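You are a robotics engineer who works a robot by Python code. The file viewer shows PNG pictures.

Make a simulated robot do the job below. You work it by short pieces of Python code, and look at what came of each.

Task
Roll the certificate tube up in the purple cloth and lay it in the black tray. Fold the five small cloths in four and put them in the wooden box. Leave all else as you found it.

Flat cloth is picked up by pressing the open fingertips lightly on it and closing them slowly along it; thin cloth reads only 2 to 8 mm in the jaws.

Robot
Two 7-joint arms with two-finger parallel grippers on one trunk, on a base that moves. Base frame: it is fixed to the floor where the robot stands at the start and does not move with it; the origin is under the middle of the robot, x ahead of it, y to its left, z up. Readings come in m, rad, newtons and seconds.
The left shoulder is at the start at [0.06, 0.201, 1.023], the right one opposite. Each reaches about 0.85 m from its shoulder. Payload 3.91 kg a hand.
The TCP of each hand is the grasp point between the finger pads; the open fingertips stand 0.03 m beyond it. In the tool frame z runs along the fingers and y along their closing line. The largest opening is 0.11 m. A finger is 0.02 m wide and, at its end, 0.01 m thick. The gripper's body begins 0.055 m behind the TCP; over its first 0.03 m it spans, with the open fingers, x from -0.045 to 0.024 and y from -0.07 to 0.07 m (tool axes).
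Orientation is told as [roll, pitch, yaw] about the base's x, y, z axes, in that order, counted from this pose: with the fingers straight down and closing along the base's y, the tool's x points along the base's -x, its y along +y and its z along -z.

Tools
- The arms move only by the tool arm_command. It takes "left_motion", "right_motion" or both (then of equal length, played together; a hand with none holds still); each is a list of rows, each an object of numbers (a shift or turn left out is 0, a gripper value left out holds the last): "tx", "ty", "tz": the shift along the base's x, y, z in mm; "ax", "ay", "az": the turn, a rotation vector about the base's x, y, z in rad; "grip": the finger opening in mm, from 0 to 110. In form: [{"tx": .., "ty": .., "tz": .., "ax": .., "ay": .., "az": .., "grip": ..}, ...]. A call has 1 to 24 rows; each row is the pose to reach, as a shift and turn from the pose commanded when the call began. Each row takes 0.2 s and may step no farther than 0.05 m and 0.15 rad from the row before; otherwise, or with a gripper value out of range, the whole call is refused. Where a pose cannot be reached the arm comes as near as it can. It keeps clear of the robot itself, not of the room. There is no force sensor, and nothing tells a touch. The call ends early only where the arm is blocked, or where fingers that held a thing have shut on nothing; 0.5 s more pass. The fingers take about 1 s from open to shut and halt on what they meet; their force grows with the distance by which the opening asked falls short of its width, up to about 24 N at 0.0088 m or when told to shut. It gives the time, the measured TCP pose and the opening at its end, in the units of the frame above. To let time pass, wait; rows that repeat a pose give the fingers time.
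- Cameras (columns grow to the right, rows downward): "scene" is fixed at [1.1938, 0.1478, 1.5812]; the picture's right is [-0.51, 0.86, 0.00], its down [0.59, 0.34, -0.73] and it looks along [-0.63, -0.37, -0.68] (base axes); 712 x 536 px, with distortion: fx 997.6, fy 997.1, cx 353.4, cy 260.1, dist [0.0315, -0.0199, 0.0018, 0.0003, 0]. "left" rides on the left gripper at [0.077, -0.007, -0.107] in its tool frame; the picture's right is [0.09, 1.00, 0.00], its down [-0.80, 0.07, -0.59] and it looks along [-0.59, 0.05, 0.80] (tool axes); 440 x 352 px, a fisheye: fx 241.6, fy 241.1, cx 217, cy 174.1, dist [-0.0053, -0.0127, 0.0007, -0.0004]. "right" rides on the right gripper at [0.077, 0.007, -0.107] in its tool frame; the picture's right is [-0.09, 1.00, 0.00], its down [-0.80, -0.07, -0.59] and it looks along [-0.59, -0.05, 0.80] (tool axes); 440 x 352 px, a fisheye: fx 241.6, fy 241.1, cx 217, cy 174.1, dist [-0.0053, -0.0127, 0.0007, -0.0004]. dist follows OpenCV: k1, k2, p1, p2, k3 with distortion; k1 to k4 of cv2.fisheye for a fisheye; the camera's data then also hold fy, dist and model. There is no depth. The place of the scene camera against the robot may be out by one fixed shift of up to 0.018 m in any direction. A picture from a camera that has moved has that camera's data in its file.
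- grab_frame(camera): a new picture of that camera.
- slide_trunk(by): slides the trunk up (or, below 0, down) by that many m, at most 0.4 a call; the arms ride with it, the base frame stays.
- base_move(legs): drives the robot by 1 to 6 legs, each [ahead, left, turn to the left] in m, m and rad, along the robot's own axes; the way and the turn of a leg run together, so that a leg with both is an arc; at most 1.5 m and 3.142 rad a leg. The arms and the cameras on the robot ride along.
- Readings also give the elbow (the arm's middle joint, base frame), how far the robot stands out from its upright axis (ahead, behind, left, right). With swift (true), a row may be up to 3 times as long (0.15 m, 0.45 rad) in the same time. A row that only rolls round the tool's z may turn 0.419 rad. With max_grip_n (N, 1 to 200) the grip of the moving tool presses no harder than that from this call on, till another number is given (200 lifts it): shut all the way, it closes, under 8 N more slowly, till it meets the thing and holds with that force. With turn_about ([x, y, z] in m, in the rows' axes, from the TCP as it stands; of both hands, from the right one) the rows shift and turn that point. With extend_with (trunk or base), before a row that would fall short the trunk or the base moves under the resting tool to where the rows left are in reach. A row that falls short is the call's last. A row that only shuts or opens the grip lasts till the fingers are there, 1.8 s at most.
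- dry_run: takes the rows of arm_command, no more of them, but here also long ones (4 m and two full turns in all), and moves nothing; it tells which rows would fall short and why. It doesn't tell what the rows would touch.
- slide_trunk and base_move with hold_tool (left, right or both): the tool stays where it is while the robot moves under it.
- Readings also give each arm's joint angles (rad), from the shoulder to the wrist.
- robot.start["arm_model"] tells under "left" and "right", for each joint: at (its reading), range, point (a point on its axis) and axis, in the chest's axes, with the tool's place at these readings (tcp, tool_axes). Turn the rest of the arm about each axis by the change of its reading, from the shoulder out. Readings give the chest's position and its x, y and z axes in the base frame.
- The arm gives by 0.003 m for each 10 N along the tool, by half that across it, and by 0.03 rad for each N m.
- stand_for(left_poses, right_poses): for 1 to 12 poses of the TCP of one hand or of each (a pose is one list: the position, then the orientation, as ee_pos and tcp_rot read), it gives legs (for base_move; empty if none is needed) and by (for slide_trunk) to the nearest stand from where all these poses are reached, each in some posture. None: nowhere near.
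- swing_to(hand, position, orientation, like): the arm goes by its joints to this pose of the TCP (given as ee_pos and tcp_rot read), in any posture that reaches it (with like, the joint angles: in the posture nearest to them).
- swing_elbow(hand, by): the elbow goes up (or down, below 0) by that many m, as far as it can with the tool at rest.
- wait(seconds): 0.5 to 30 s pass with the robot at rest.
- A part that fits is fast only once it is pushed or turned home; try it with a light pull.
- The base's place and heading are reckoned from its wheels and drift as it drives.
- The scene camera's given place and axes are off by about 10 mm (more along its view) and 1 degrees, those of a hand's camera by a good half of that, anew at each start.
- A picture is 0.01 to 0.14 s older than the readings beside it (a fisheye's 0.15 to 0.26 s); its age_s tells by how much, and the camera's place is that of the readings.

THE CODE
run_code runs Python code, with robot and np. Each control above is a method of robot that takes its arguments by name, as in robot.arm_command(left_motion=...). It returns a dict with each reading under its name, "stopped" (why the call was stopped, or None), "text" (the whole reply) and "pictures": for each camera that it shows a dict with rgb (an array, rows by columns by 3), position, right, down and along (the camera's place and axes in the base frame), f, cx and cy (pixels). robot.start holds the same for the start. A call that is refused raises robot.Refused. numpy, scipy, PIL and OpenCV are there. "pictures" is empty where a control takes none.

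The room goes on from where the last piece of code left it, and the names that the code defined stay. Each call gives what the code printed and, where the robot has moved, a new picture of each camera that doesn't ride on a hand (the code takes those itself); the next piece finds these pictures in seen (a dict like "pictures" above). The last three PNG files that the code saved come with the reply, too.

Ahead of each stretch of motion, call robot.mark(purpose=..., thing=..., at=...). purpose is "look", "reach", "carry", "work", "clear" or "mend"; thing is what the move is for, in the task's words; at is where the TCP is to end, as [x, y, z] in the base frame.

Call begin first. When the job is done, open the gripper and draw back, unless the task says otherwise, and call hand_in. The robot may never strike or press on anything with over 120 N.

Request:
begin()

```text
The code runs in /workdir/runs/start0.
clock: 0.0
left_ee_pos: [0.4444, -0.0355, 1.0012]
left_tcp_rot: [0.0, 0.0, 0.0]
left_opening: 0.1098
left_joint angles: [-0.641, 0.688, -0.002, 1.456, -0.295, 1.225, 0.771]
left_elbow: [0.232, 0.17, 1.312]
right_ee_pos: [0.3333, -0.2961, 0.9613]
right_tcp_rot: [0.002, 0.0, -0.002]
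right_opening: 0.1098
right_joint angles: [0.059, 0.038, -0.086, 2.108, -0.415, 0.983, 0.087]
right_elbow: [0.073, -0.3181, 1.34]
trunk travel left (down, up): [-0.467, 0.123]
robot x, y, heading: [-0.0013, -0.0005, -0.005]
stands out: [0.5, 0.29, 0.3, 0.38]
chest position: [0.0015, -0.0008, 1.0229]
chest axes: [[1.0, 0.0, -0.0015], [0.0, 1.0, 0.0008], [0.0015, -0.0008, 1.0]]
at 0 s; pictures: scene
```

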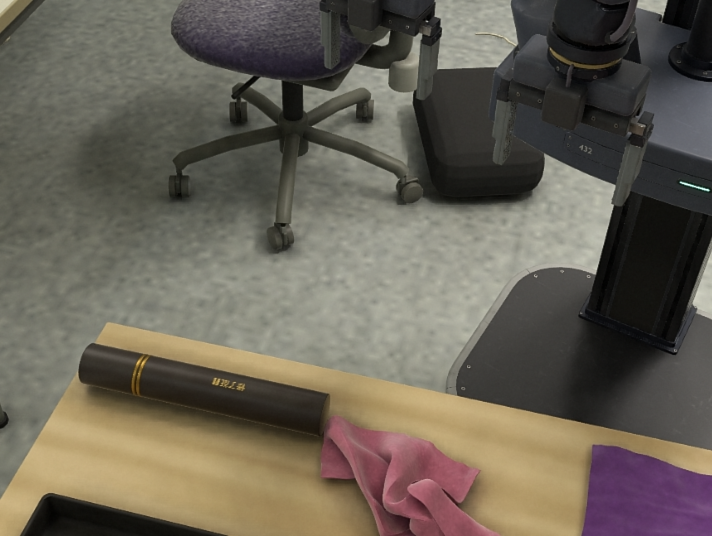

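```python
import numpy as np, json
from PIL import Image
print(robot.start.keys())
print(robot.start.get('text'))
print(json.dumps(robot.start['arm_model'],default=str)[:4000])
for c in ['left','right','scene']:
    r=robot.grab_frame(camera=c)
    p=r['pictures'][c]
    print({k:v for k,v in p.items() if k!='rgb'})
    im=Image.fromarray(p['rgb']); im=im.resize((im.width*2,im.height*2),Image.LANCZOS); im.save(f'{c}.png')
```

```text
dict_keys(['stopped', 'text', 'clock', 'left_ee_pos', 'left_tcp_rot', 'left_opening', 'left_joint angles', 'left_elbow', 'right_ee_pos', 'right_tcp_rot', 'right_opening', 'right_joint angles', 'right_elbow', 'trunk travel left (down, up)', 'robot x, y, heading', 'stands out', 'chest position', 'chest axes', 'pictures', 'arm_model'])
clock: 0.0
left_ee_pos: [0.4444, -0.0355, 1.0012]
left_tcp_rot: [0.0, 0.0, 0.0]
left_opening: 0.1098
left_joint angles: [-0.641, 0.688, -0.002, 1.456, -0.295, 1.225, 0.771]
left_elbow: [0.232, 0.17, 1.312]
right_ee_pos: [0.3333, -0.2961, 0.9613]
right_tcp_rot: [0.002, 0.0, -0.002]
right_opening: 0.1098
right_joint angles: [0.059, 0.038, -0.086, 2.108, -0.415, 0.983, 0.087]
right_elbow: [0.073, -0.3181, 1.34]
trunk travel left (down, up): [-0.467, 0.123]
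robot x, y, heading: [-0.0013, -0.0005, -0.005]
stands out: [0.5, 0.29, 0.3, 0.38]
chest position: [0.0015, -0.0008, 1.0229]
chest axes: [[1.0, 0.0, -0.0015], [0.0, 1.0, 0.0008], [0.0015, -0.0008, 1.0]]
{"left": {"at": [-0.64054, 0.68836, -0.00157, 1.45491, -0.29548, 1.22557, 0.77196], "range": [[-2.25147, 2.25147], [-1.46608, 2.05949], [-2.56563, 2.56563], [0.03491, 2.6529], [-2.86234, 2.86234], [-2.00713, 2.00713], [-3.00197, 3.00197]], "point": [[0.0587, 0.1469, -0.151], [0.0585, 0.2022, 0.0001], [0.11, 0.193, 0.087], [0.2302, 0.1714, 0.2896], [0.2976, 0.1059, 0.2561], [0.4409, -0.0335, 0.1849], [0.4411, -0.0336, 0.1149]], "axis": [[-0.0014, 0.3437, 0.9391], [0.5981, 0.7529, -0.2746], [-0.5081, 0.0912, -0.8565], [0.5971, 0.7539, -0.274], [-0.6753, 0.6568, 0.3356], [0.6973, 0.7168, 0.0003], [-0.0024, 0.0019, 1.0]], "slides": [false, false, false, false, false, false, false], "tcp": [0.4414, -0.0339, -0.0201], "tool_axes": [[-1.0, -0.0004, -0.0024], [-0.0004, 1.0, -0.0019], [0.0024, -0.0019, -1.0]]}, "right": {"at": [0.05864, 0.0384, -0.0857, 2.10906, -0.41521, 0.98279, 0.08744], "range": [[-2.25147, 2.25147], [-1.46608, 2.05949], [-2.56563, 2.56563], [0.03491, 2.6529], [-2.86234, 2.86234], [-2.00713, 2.00713], [-3.00197, 3.00197]], "point": [[0.0587, -0.1455, -0.1508], [0.0585, -0.2006, 0.0005], [0.0622, -0.2355, 0.0956], [0.0709, -0.3168, 0.3176], [0.1538, -0.3097, 0.2624], [0.33, -0.2945, 0.1451], [0.3301, -0.2945, 0.0751]], "axis": [[0.0014, 0.3421, -0.9397], [0.0581, 0.938, 0.3416], [0.0369, -0.344, 0.9383], [0.1433, 0.931, 0.3357], [0.8303, 0.0716, -0.5528], [-0.0862, 0.9963, -0.0005], [0.0022, -0.0003, -1.0]], "slides": [false, false, false, false, false, false, false], "tcp": [0.3305, -0.2946, -0.0599], "tool_axes": [[-1.0, 0.0011, -0.0023], [0.0011, 1.0, -0.0003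], [0.0022, -0.0003, -1.0]]}}
{'position': array([ 0.367 , -0.0425,  1.1081]), 'right': array([-9.010e-02,  9.959e-01,  6.000e-04]), 'down': array([0.8007, 0.0721, 0.5947]), 'along': array([ 0.5922,  0.054 , -0.804 ]), 'f': 241.6, 'cx': 217.0, 'cy': 174.1, 'fy': 241.1, 'dist': array([-0.0053, -0.0127,  0.0007, -0.0004]), 'model': 'fisheye', 'age_s': 0.209}
{'position': array([ 0.2554, -0.2895,  1.0678]), 'right': array([0.0875, 0.9961, 0.0025]), 'down': array([ 0.801 , -0.0719,  0.5944]), 'along': array([ 0.5923, -0.05  , -0.8041]), 'f': 241.6, 'cx': 217.0, 'cy': 174.1, 'fy': 241.1, 'dist': array([-0.0053, -0.0127,  0.0007, -0.0004]), 'model': 'fisheye', 'age_s': 0.208}
{'position': array([1.1938, 0.1478, 1.5812]), 'right': array([-0.5051,  0.863 ,  0.    ]), 'down': array([ 0.5887,  0.3446, -0.7312]), 'along': array([-0.6311, -0.3694, -0.6822]), 'f': 997.6, 'cx': 353.4, 'cy': 260.1, 'fy': 997.1, 'dist': array([ 0.0315, -0.0199,  0.0018,  0.0003,  0.    ]), 'model': 'radial', 'age_s': 0.088}
at 0 s; pictures: left.png, right.png, scene.png
```

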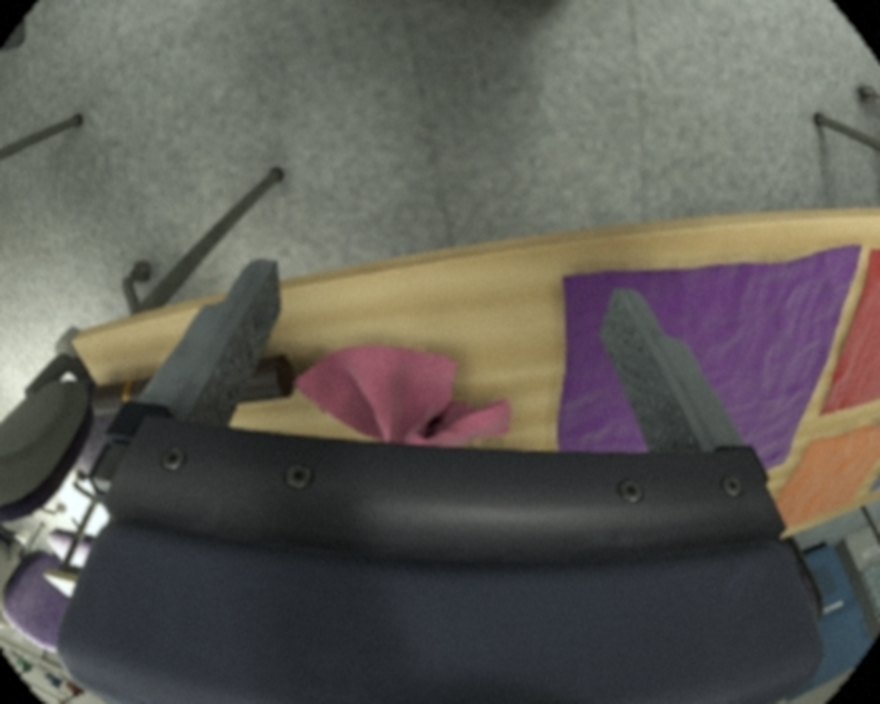

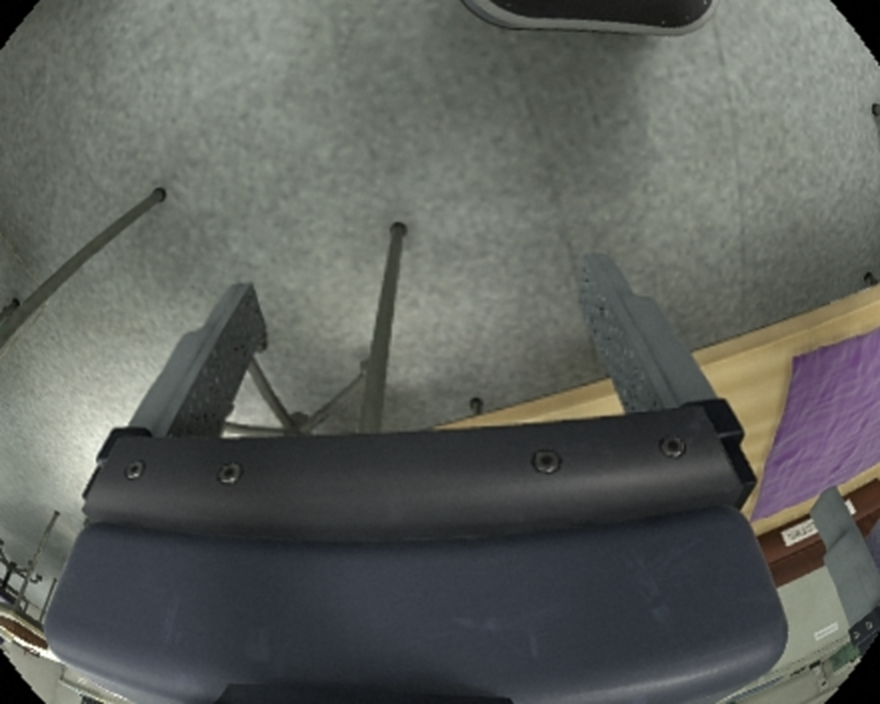

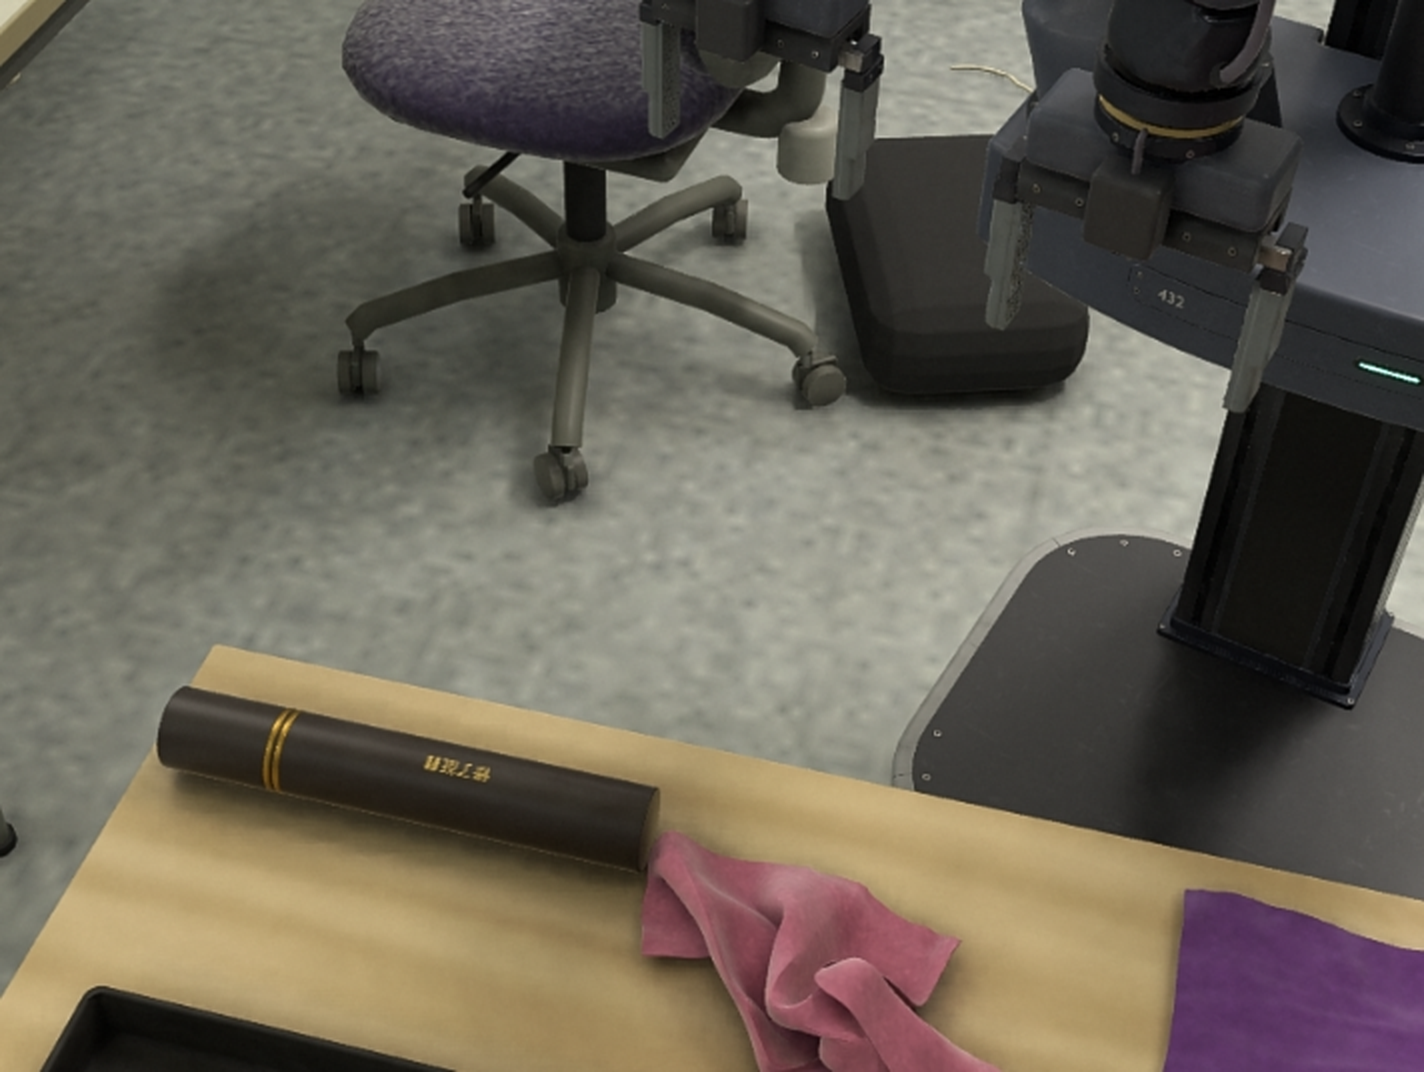

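```python
import cv2
from scipy.spatial.transform import Rotation as Rot
def camR(p): return np.array([p['right'],p['down'],p['along']],float).T
def Kof(p): return np.array([[p['f'],0,p['cx']],[0,p.get('fy',p['f']),p['cy']],[0,0,1.]])
def rays(p,uv):
    uv=np.array(uv,float).reshape(-1,1,2)
    if p['model']=='fisheye':
        x=(uv[:,0,0]-p['cx'])/p['f']; y=(uv[:,0,1]-p['cy'])/p['fy']
        rd=np.hypot(x,y); th=rd.copy(); k=p['dist']
        for _ in range(12):
            f=th*(1+k[0]*th**2+k[1]*th**4+k[2]*th**6+k[3]*th**8)-rd
            df=1+3*k[0]*th**2+5*k[1]*th**4+7*k[2]*th**6+9*k[3]*th**8
            th=th-f/df
        s=np.sin(th)/np.maximum(rd,1e-9)
        d=np.stack([x*s,y*s,np.cos(th)],1)
    else:
        n=cv2.undistortPoints(uv,Kof(p),np.array(p['dist'],float))[:,0]
        d=np.c_[n,np.ones(len(n))]; d/=np.linalg.norm(d,axis=1)[:,None]
    return d@camR(p).T
def proj(p,X):
    X=np.array(X,float).reshape(-1,3); c=(X-p['position'])@camR(p)
    if p['model']=='fisheye':
        r=np.hypot(c[:,0],c[:,1]); th=np.arctan2(r,c[:,2]); k=p['dist']
        rd=th*(1+k[0]*th**2+k[1]*th**4+k[2]*th**6+k[3]*th**8)
        s=rd/np.maximum(r,1e-9)
        uv=np.stack([p['cx']+p['f']*c[:,0]*s,p['cy']+p['fy']*c[:,1]*s],1)
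        uv[th>1.4]=-1e4
        return uv
    x=c[:,0]/c[:,2]; y=c[:,1]/c[:,2]; k1,k2,p1,p2,k3=p['dist']; r2=x*x+y*y
    g=1+k1*r2+k2*r2**2+k3*r2**3
    xd=x*g+2*p1*x*y+p2*(r2+2*x*x); yd=y*g+p1*(r2+2*y*y)+2*p2*x*y
    uv=np.stack([p['cx']+p['f']*xd,p['cy']+p['fy']*yd],1)
    uv[(c[:,2]<=0)|(r2>1)]=-1e4
    return uv
def onz(p,uv,z):
    d=rays(p,uv); t=(z-p['position'][2])/d[:,2]
    return p['position']+d*t[:,None]
def tri(obs):
    A=np.zeros((3,3)); b=np.zeros(3); L=[]
    for p,uv in obs:
        d=rays(p,[uv])[0]; M=np.eye(3)-np.outer(d,d); A+=M; b+=M@p['position']; L.append((M,p['position']))
    X=np.linalg.solve(A,b)
    return X,[np.linalg.norm(M@(X-o)) for M,o in L]
def grab(c):
    r=robot.grab_frame(camera=c); return r['pictures'][c]
def show(p,name,s=2):
    im=Image.fromarray(p['rgb']); im.resize((int(im.width*s),int(im.height*s)),Image.LANCZOS).save(name+'.png')
P0={c:grab(c) for c in ['left','right','scene']}
print(tri([(P0['scene'],(593,445)),(P0['left'],(282.5,138.5))]))
print(tri([(P0['scene'],(593,445)),(P0['left'],(282.5,138.5)),(P0['right'],(397,179))]))
print(tri([(P0['left'],(282.5,138.5)),(P0['right'],(397,179))]))
print(tri([(P0['scene'],(108,323)),(P0['left'],(37,168))]))
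print(tri([(P0['scene'],(480,470)),(P0['left'],(227,181))]))
```

```text
(array([0.5424793 , 0.06426646, 0.76412819]), [np.float64(0.0173365204323596), np.float64(0.017336520432359573)])
(array([0.53885385, 0.06413874, 0.75623668]), [np.float64(0.01734706856055704), np.float64(0.01886181690622121), np.float64(0.006500590131943497)])
(array([0.55964509, 0.0960558 , 0.72211676]), [np.float64(0.0008440612110281279), np.float64(0.0008440612110281229)])
(array([ 0.66566347, -0.46776445,  0.74128431]), [np.float64(0.024130763567797465), np.float64(0.024130763567797312)])
(array([ 0.63511102, -0.01750962,  0.76907678]), [np.float64(0.017536951906284296), np.float64(0.017536951906284258)])
at 0 s; pictures: none, as the robot has not moved
```

```python
from PIL import ImageDraw
def topview(p,x0,x1,y0,y1,z,res=0.002,grid=0.1,name=None,T=None):
    # picture up = +x, right = -y
    xs=np.arange(x1,x0,-res); ys=np.arange(y1,y0,-res)
    X,Y=np.meshgrid(xs,ys,indexing='ij')
    P=np.stack([X.ravel(),Y.ravel(),np.full(X.size,z)],1)
    if T is not None: P=T(P)
    uv=proj(p,P).astype(np.float32)
    im=cv2.remap(p['rgb'],uv[:,0].reshape(X.shape),uv[:,1].reshape(X.shape),cv2.INTER_CUBIC)
    I=Image.fromarray(im)
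    if grid:
        d=ImageDraw.Draw(I,'RGBA')
        for x in np.arange(np.ceil(x0/grid)*grid,x1,grid):
            v=(x1-x)/res; d.line([(0,v),(I.width,v)],fill=(0,255,255,70)); d.text((2,v),f'{x:.2f}',fill=(255,255,0,255))
        for y in np.arange(np.ceil(y0/grid)*grid,y1,grid):
            u=(y1-y)/res; d.line([(u,0),(u,I.height)],fill=(0,255,255,70)); d.text((u,2),f'{y:.2f}',fill=(255,255,0,255))
    if name: I.save(name+'.png')
    return I
for c in P0: topview(P0[c],0.2,1.3,-0.7,1.5,0.73,name='t'+c)
```

```text
at 0 s; pictures: tleft.png, tright.png, tscene.png
```

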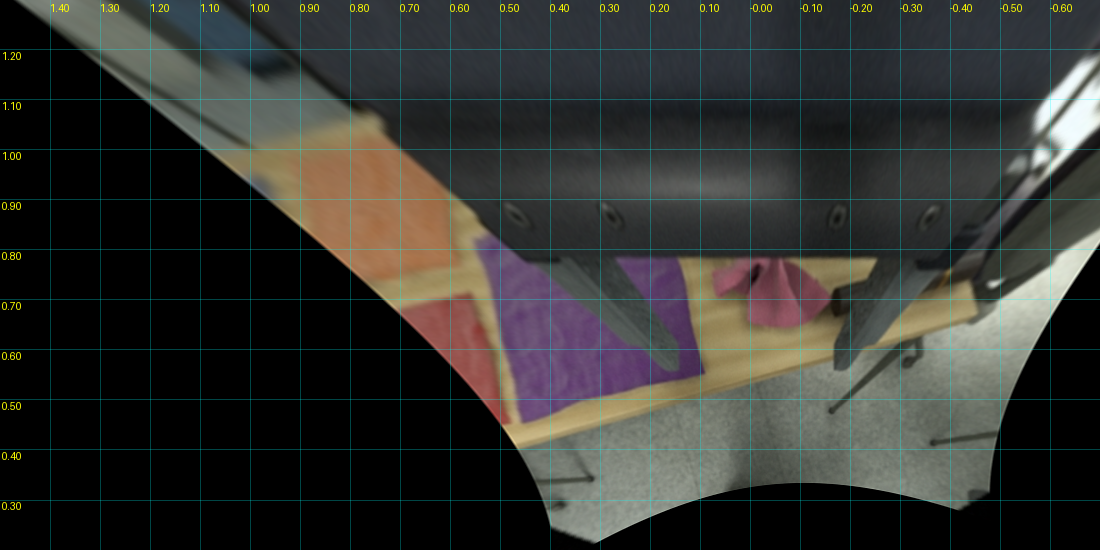

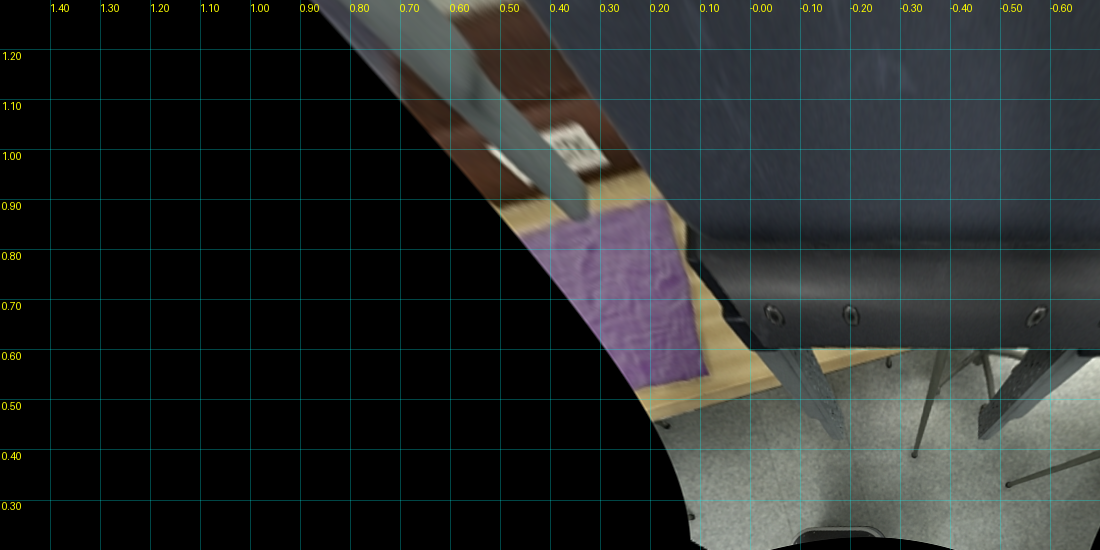

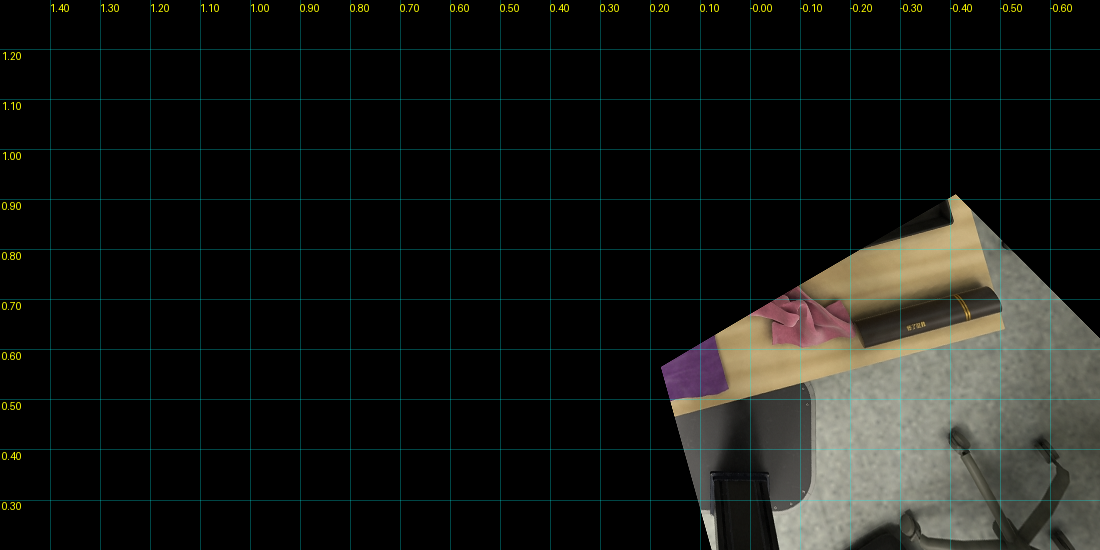

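```python
for c in P0: topview(P0[c],-0.8,1.6,-1.6,2.0,0.0,res=0.004,grid=0.2,name='t'+c)
```

```text
at 0 s; pictures: tleft.png, tright.png, tscene.png
```

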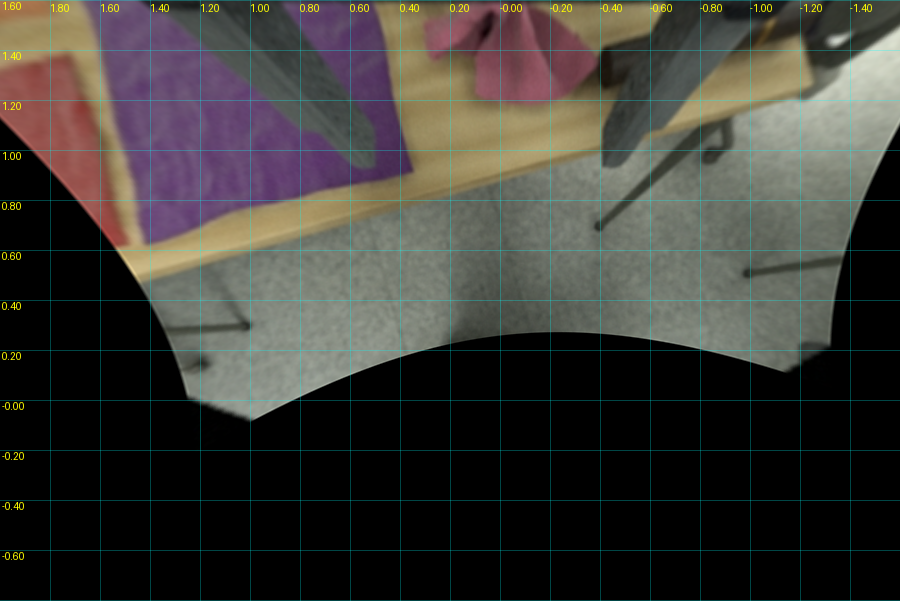

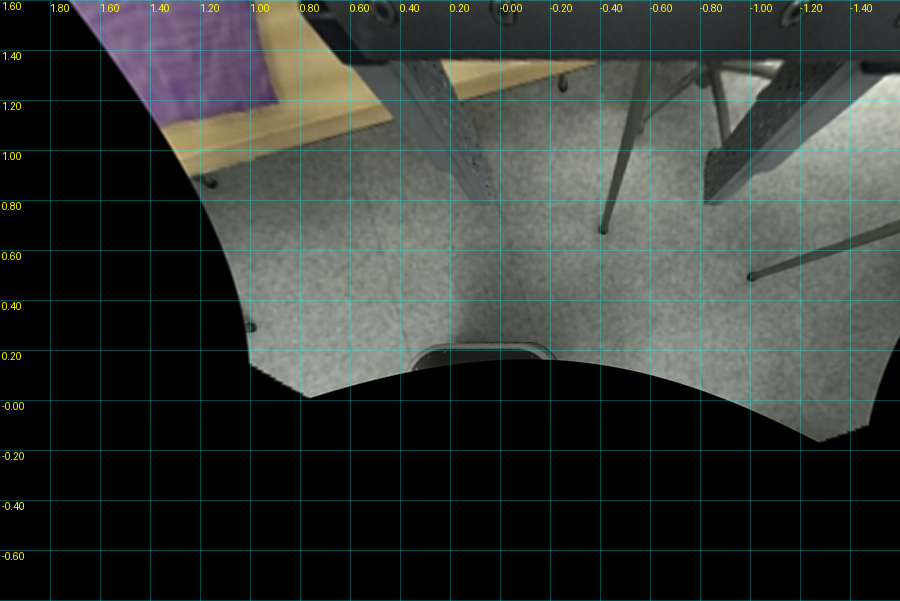

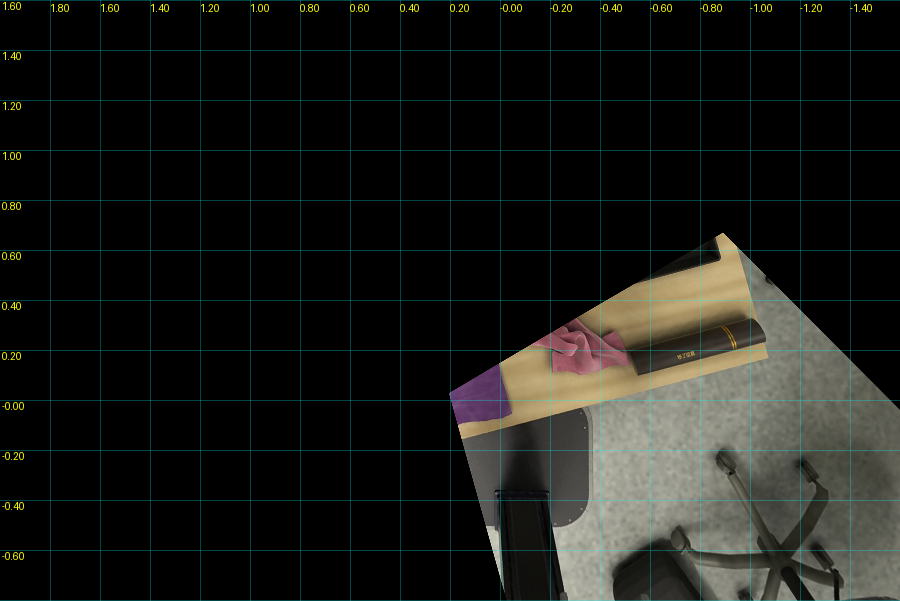

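```python
from scipy.spatial.transform import Slerp
R0=np.diag([-1.,1,-1])
def RR(roll=0,pitch=0,yaw=0): return Rot.from_euler('xyz',[roll,pitch,yaw]).as_matrix()@R0
def rpy(R): return Rot.from_matrix(R@R0.T).as_euler('xyz')
S=dict(last=robot.start); CMD={}; GRIP={'left':110,'right':110}
def meas(h,r=None):
    r=r or S['last']; return np.array(r[h+'_ee_pos'],float),RR(*r[h+'_tcp_rot'])
def sync(hs=('left','right')):
    for h in hs: CMD[h]=meas(h)
sync()
def rows_of(h,poses):
    p0,Q0=CMD[h]; out=[]
    for p,R,g in poses:
        d=(np.array(p)-p0)*1000; a=Rot.from_matrix(R@Q0.T).as_rotvec()
        row=dict(tx=float(d[0]),ty=float(d[1]),tz=float(d[2]),ax=float(a[0]),ay=float(a[1]),az=float(a[2]))
        if g is not None: row['grip']=float(np.clip(g,0,110))
        out.append(row)
    return out
def ang(A,B): return np.linalg.norm(Rot.from_matrix(A@B.T).as_rotvec())
def dense(h,way,smooth=True,start=None):
    # way: list of (pos,R,grip); returns a dense path with rounded corners
    p0,Q0=start or CMD[h]
    W=[(np.array(p0),Q0,GRIP[h])]
    for p,R,g in way: W.append((np.array(p,float),W[-1][1] if R is None else R,W[-1][2] if g is None else g))
    return W
def sample(W,n=None,step=0.04,astep=0.12,ease=True,rnd=0.04):
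    # arc-length parametrised path through W, corners rounded within rnd
    c=[0]
    for a,b in zip(W[:-1],W[1:]): c.append(c[-1]+max(np.linalg.norm(b[0]-a[0])/step,ang(a[1],b[1])/astep,1e-3))
    c=np.array(c); L=c[-1]
    if n is None: n=max(1,int(np.ceil(L+(1.0 if ease and L>2 else 0))))
    t=np.arange(1,n+1)/n
    if ease and n>3:
        v=np.ones(n); v[0]=0.6; v[-1]=0.45
        t=np.cumsum(v)/v.sum()
    s=np.clip(t*L,0,L)
    Pp=np.array([w[0] for w in W]); G=np.array([w[2] for w in W],float)
    sl=Slerp(c,Rot.from_matrix(np.array([w[1] for w in W])))
    def pos(x): return np.array([np.interp(x,c,Pp[:,k]) for k in range(3)])
    out=[]
    for x in s:
        w=min(rnd/step,x,L-x)
        p=np.mean([pos(x+e) for e in np.linspace(-w,w,9)],0) if w>1e-6 else pos(x)
        out.append((p,sl([x]).as_matrix()[0],float(np.interp(x,c,G))))
    out[-1]=(W[-1][0],W[-1][1],W[-1][2])
    return out
def brief(r):
    s=f"t={r['clock']:.1f} stop={r['stopped']}"
    for h in ('left','right'):
        p,R=meas(h,r); s+=f"\n {h}: {np.round(p,4)} rpy {np.round(r[h+'_tcp_rot'],3)} open {r[h+'_opening']*1000:.1f} err {np.round((p-CMD[h][0])*1000,1)}"
    return s
def play(L=None,Rr=None,quiet=False,**kw):
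    n=max(len(L or []),len(Rr or []))
    if L: L=L+[L[-1]]*(n-len(L))
    if Rr: Rr=Rr+[Rr[-1]]*(n-len(Rr))
    nch=int(np.ceil(n/24)); ch=int(np.ceil(n/nch))
    for i in range(0,n,ch):
        a={}
        if L: a['left_motion']=rows_of('left',L[i:i+ch])
        if Rr: a['right_motion']=rows_of('right',Rr[i:i+ch])
        r=robot.arm_command(**a,**kw); S['last']=r
        for h,X in (('left',L),('right',Rr)):
            if X:
                e=X[i:i+ch][-1]; CMD[h]=(np.array(e[0]),e[1])
                for e in X[i:i+ch]:
                    if e[2] is not None: GRIP[h]=e[2]
        if r['stopped']:
            print(r['text']); sync(); return r
    if not quiet: print(brief(r))
    return r
def plan(left=None,right=None,n=None,**kw):
    Ws={h:dense(h,w) for h,w in (('left',left),('right',right)) if w}
    if n is None: n=max(len(sample(W,**kw)) for W in Ws.values())
    return [sample(Ws[h],n=n,**kw) if h in Ws else None for h in ('left','right')]
def go(left=None,right=None,n=None,step=0.04,astep=0.12,ease=True,rnd=0.04,**kw):
    L,Rr=plan(left,right,n,step=step,astep=astep,ease=ease,rnd=rnd)
    return play(L,Rr,**kw)
def dry(left=None,right=None):
    a={}
    for h,w in (('left',left),('right',right)):
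        if w: a[h+'_motion']=rows_of(h,dense(h,w)[1:])
    r=robot.dry_run(**a); return r['text']
TH=0.275
print(dry(left=[([0.36,0.42,1.22],RR(0,-0.25,TH),None)],right=[([0.47,-0.15,1.18],RR(0,-0.25,TH),None)]))
```

```text
every row is in reach
at 0 s; pictures: scene
```

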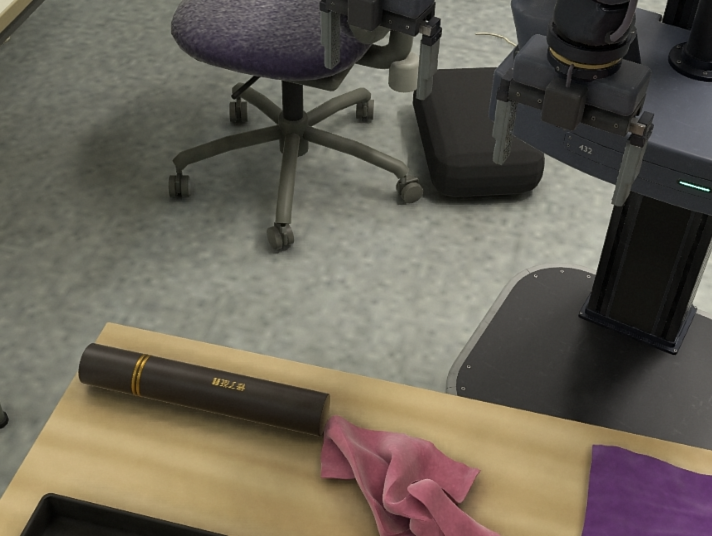

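```python
robot.mark(purpose='look',thing='the table with cloths, tray and wooden box',at=[0.36,0.45,1.18])
r=go(left=[([0.36,0.45,1.18],RR(0,-0.25,TH),None)],right=[([0.50,-0.12,1.12],RR(0,-0.25,TH),None)],step=0.045)
P1={c:grab(c) for c in ['left','right']}
show(P1['left'],'left',2.5); show(P1['right'],'right',2.5)
```

```text
t=3.9 stop=None
 left: [0.3595 0.4502 1.1803] rpy [-0.003 -0.25   0.274] open 109.8 err [-0.5  0.2  0.3]
 right: [ 0.4991 -0.1196  1.1208] rpy [ 0.    -0.248  0.274] open 109.8 err [-0.9  0.4  0.8]
at 4 s; pictures: scene, left.png, right.png
```

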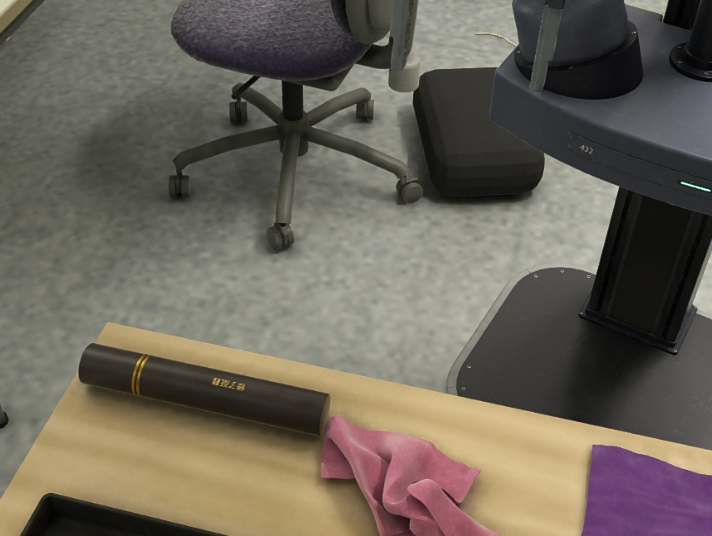

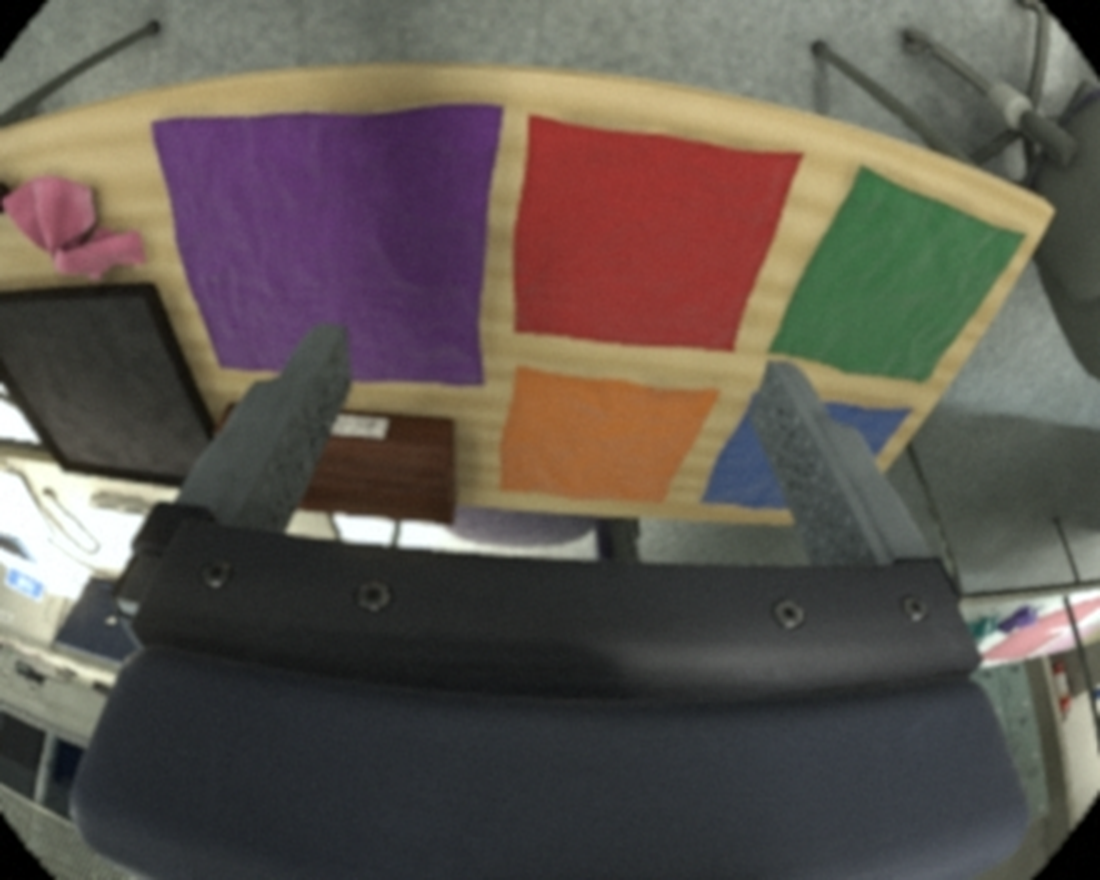

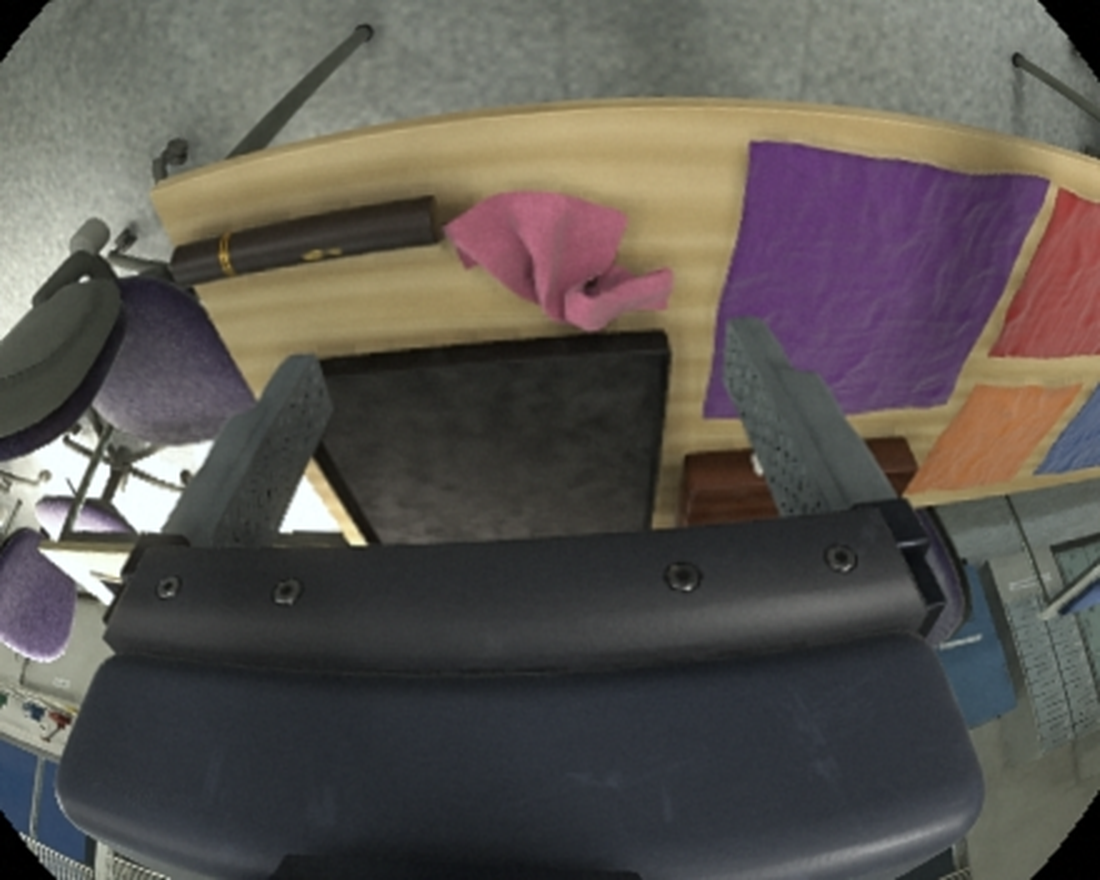

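```python
pairs={'pur_nr':((153,123),(751,142)),'pur_nl':((503,106),(1049,179)),'pur_fl':((483,385),(947,405)),'pur_fr':((221,367),(704,417)),'red_nr':((528,116),(1059,188)),'red_fr':((516,332),(990,356)),'or_nr':((517,367),(975,386)),'or_nl':((719,390),(1081,386)),'tray_nl':((154,284),(668,333))}
for k,(a,b) in pairs.items():
    print(k,tri([(P1['left'],(np.array(a)+.5)/2.5-.5),(P1['right'],(np.array(b)+.5)/2.5-.5)]))
def rot2(t): return np.array([[np.cos(t),-np.sin(t),0],[np.sin(t),np.cos(t),0],[0,0,1.]])
TF=lambda P: np.array(P,float)@rot2(TH).T
for c in P1: topview(P1[c],0.4,1.35,-0.75,1.15,0.725,res=0.0015,name='t'+c,T=TF)
```

```text
pur_nr (array([0.55336437, 0.08146675, 0.72736469]), [np.float64(0.003438830107678576), np.float64(0.0034388301076786944)])
pur_nl (array([0.45337645, 0.43613565, 0.72817222]), [np.float64(0.002957293739037495), np.float64(0.002957293739037672)])
pur_fl (array([0.80583211, 0.52635106, 0.73350706]), [np.float64(0.0025651241273908156), np.float64(0.0025651241273908585)])
pur_fr (array([0.90476046, 0.17147367, 0.72827223]), [np.float64(0.0038822207207438336), np.float64(0.0038822207207440227)])
red_nr (array([0.45535261, 0.46076689, 0.72774925]), [np.float64(0.002939664845363295), np.float64(0.002939664845363284)])
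red_fr (array([0.70762796, 0.53711779, 0.73065934]), [np.float64(0.0034285985164219856), np.float64(0.003428598516421876)])
or_nr (array([0.76445035, 0.55756167, 0.72841704]), [np.float64(0.0026051790523211), np.float64(0.002605179052321097)])
or_nl (array([0.70371378, 0.81446824, 0.72815217]), [np.float64(0.0016369806992314205), np.float64(0.001636980699231236)])
tray_nl (array([0.77860389, 0.07709128, 0.73134378]), [np.float64(0.0027391671711020646), np.float64(0.0027391671711023426)])
at 4 s; pictures: tleft.png, tright.png
```

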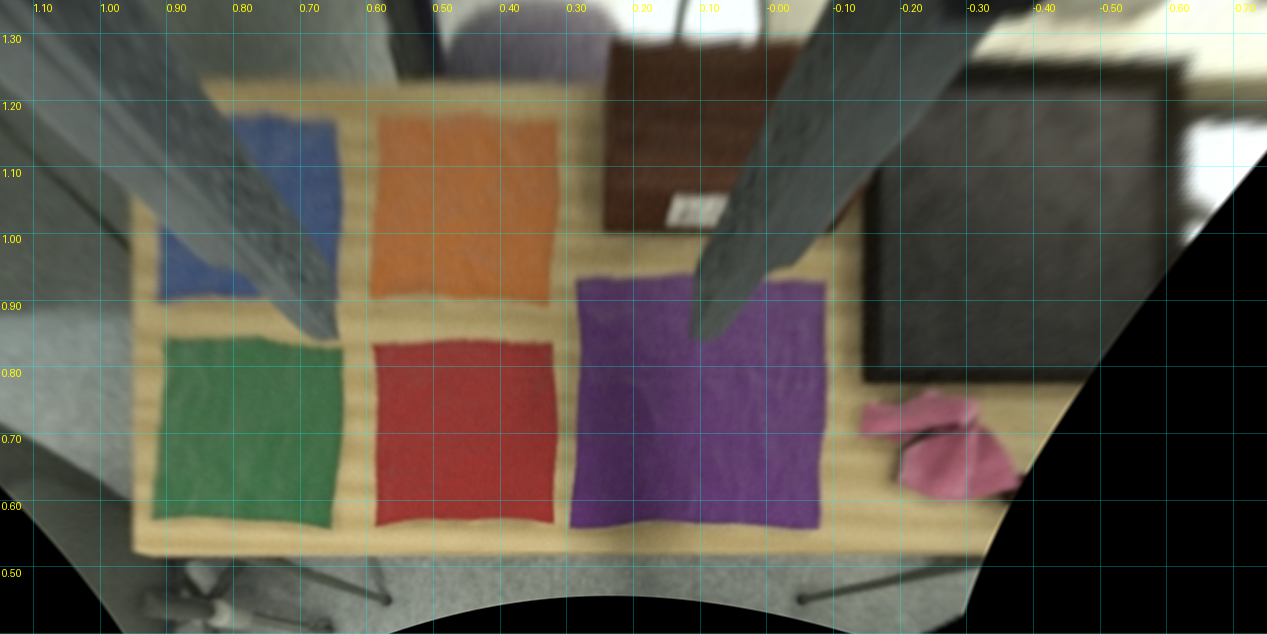

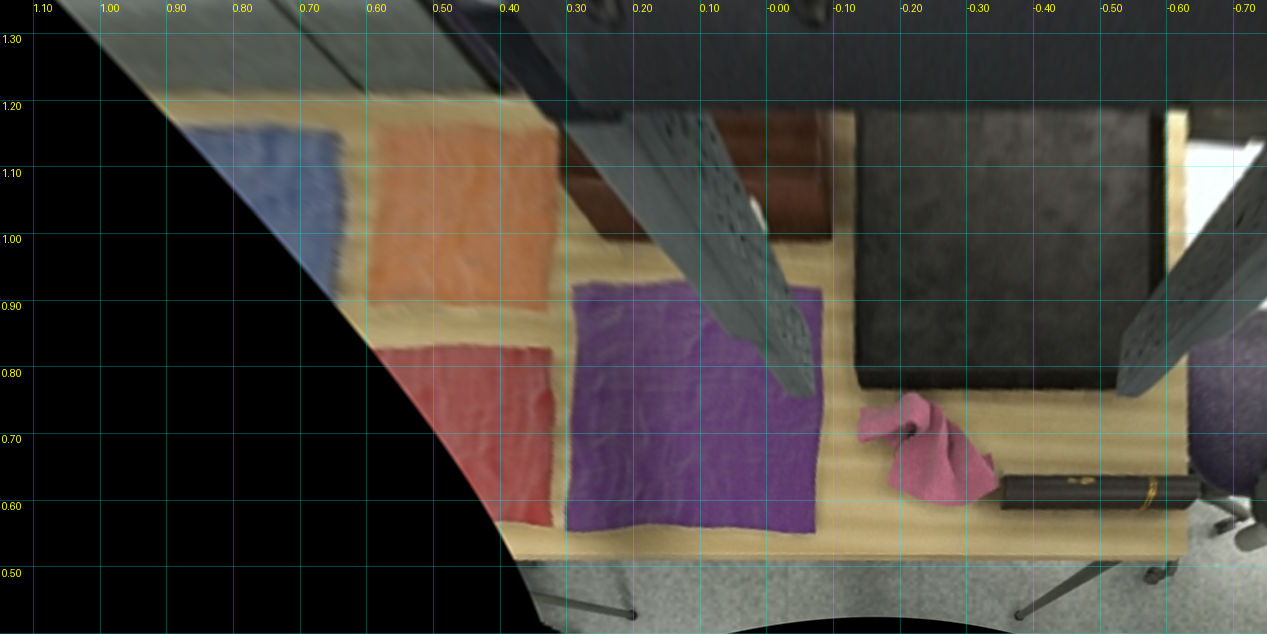

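```python
def avg(c,n=6):
    ps=[grab(c) for _ in range(n)]
    p=dict(ps[-1]); p['rgb']=np.mean([q['rgb'].astype(float) for q in ps],0).round().astype(np.uint8); return p
def crop(p,box,s,name=None,gamma=1.0,flip=False):
    a=p['rgb'].astype(float)/255; a=(a**gamma*255).astype(np.uint8)
    I=Image.fromarray(a).crop(box); I=I.resize((int(I.width*s),int(I.height*s)),Image.BICUBIC)
    if flip: I=I.rotate(180)
    if name: I.save(name+'.png')
    return I
P1={c:avg(c) for c in ['left','right','scene']}
crop(P1['left'],(70,140,210,225),7,'a',0.6,True)
crop(P1['right'],(255,150,395,235),7,'b',0.6,True)
crop(P1['right'],(165,60,285,145),8,'c',0.9,True)
```

```text
at 4 s; pictures: a.png, b.png, c.png
```

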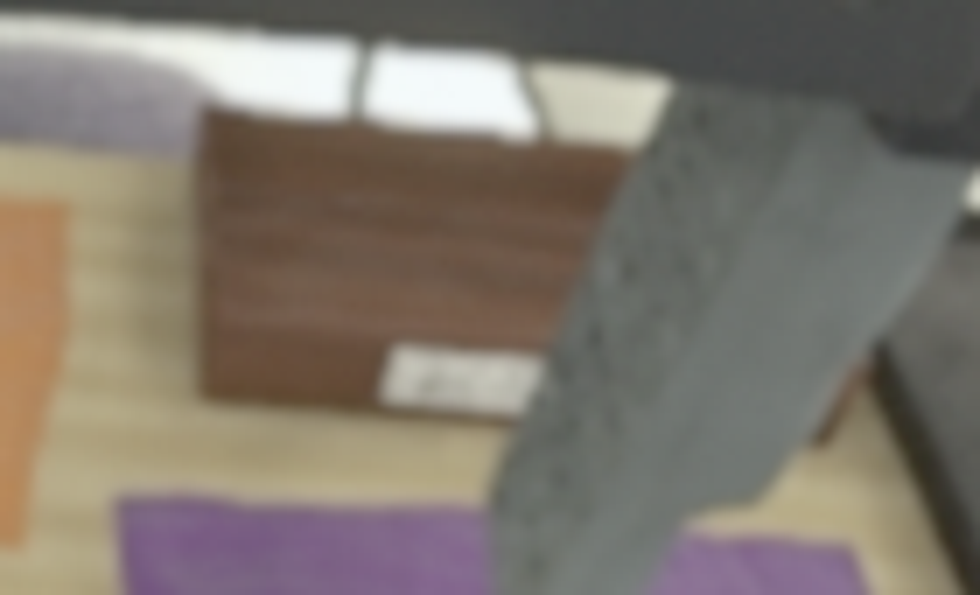

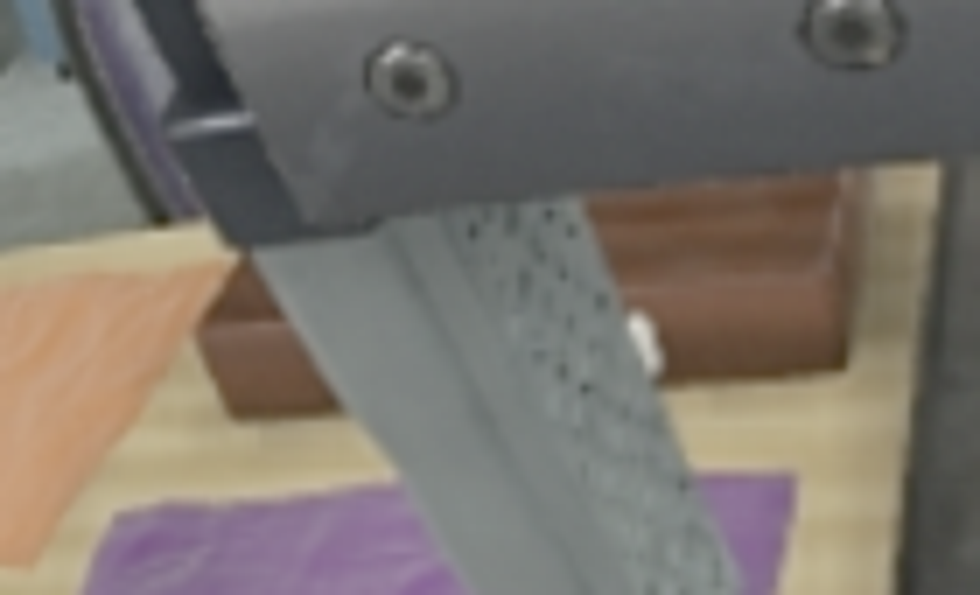

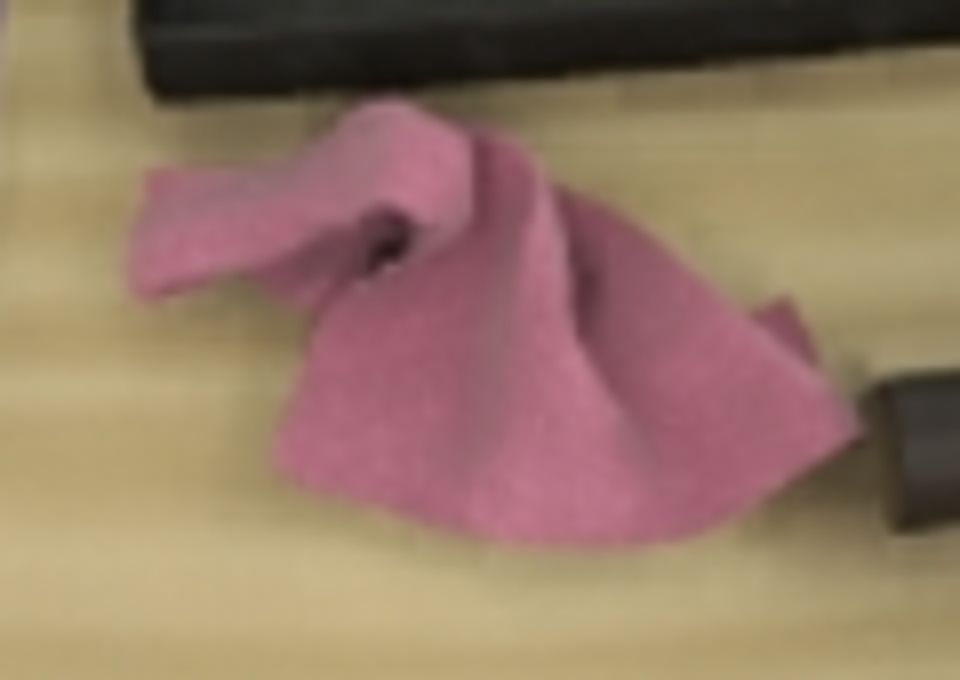

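```python
def overlay(p,pts,s=3,box=None,name='o',col=(255,0,0),lines=None):
    I=Image.fromarray(p['rgb']); box=box or (0,0,I.width,I.height)
    I=I.crop(box); I=I.resize((int(I.width*s),int(I.height*s)),Image.BICUBIC); d=ImageDraw.Draw(I)
    f=lambda X:(proj(p,X)+.5-np.array(box[:2]))*s
    if pts is not None and len(pts):
        for u,v in f(pts): d.ellipse([u-2,v-2,u+2,v+2],fill=col)
    for Ln in lines or []:
        Ln=np.array(Ln); X=np.concatenate([np.linspace(a,b,12) for a,b in zip(Ln[:-1],Ln[1:])]); d.line([tuple(q) for q in f(X)],fill=col)
    if name: I.save(name+'.png')
    return I
def tips(h,r=None):
    r=r or S['last']; p,R=meas(h,r); o=r[h+'_opening']/2
    return [[p+R@np.array([x,s*y,0.03]) for x,y in ((.01,o),(.01,o+.01),(-.01,o+.01),(-.01,o),(.01,o))] for s in (-1,1)]
overlay(P1['left'],None,5,(90,110,370,240),'a',lines=tips('left'))
overlay(P1['right'],None,5,(70,110,350,240),'b',lines=tips('right'))
overlay(P0['scene'],None,3,(300,0,712,240),'c',lines=tips('left',robot.start)+tips('right',robot.start))
```

```text
at 4 s; pictures: a.png, b.png, c.png
```

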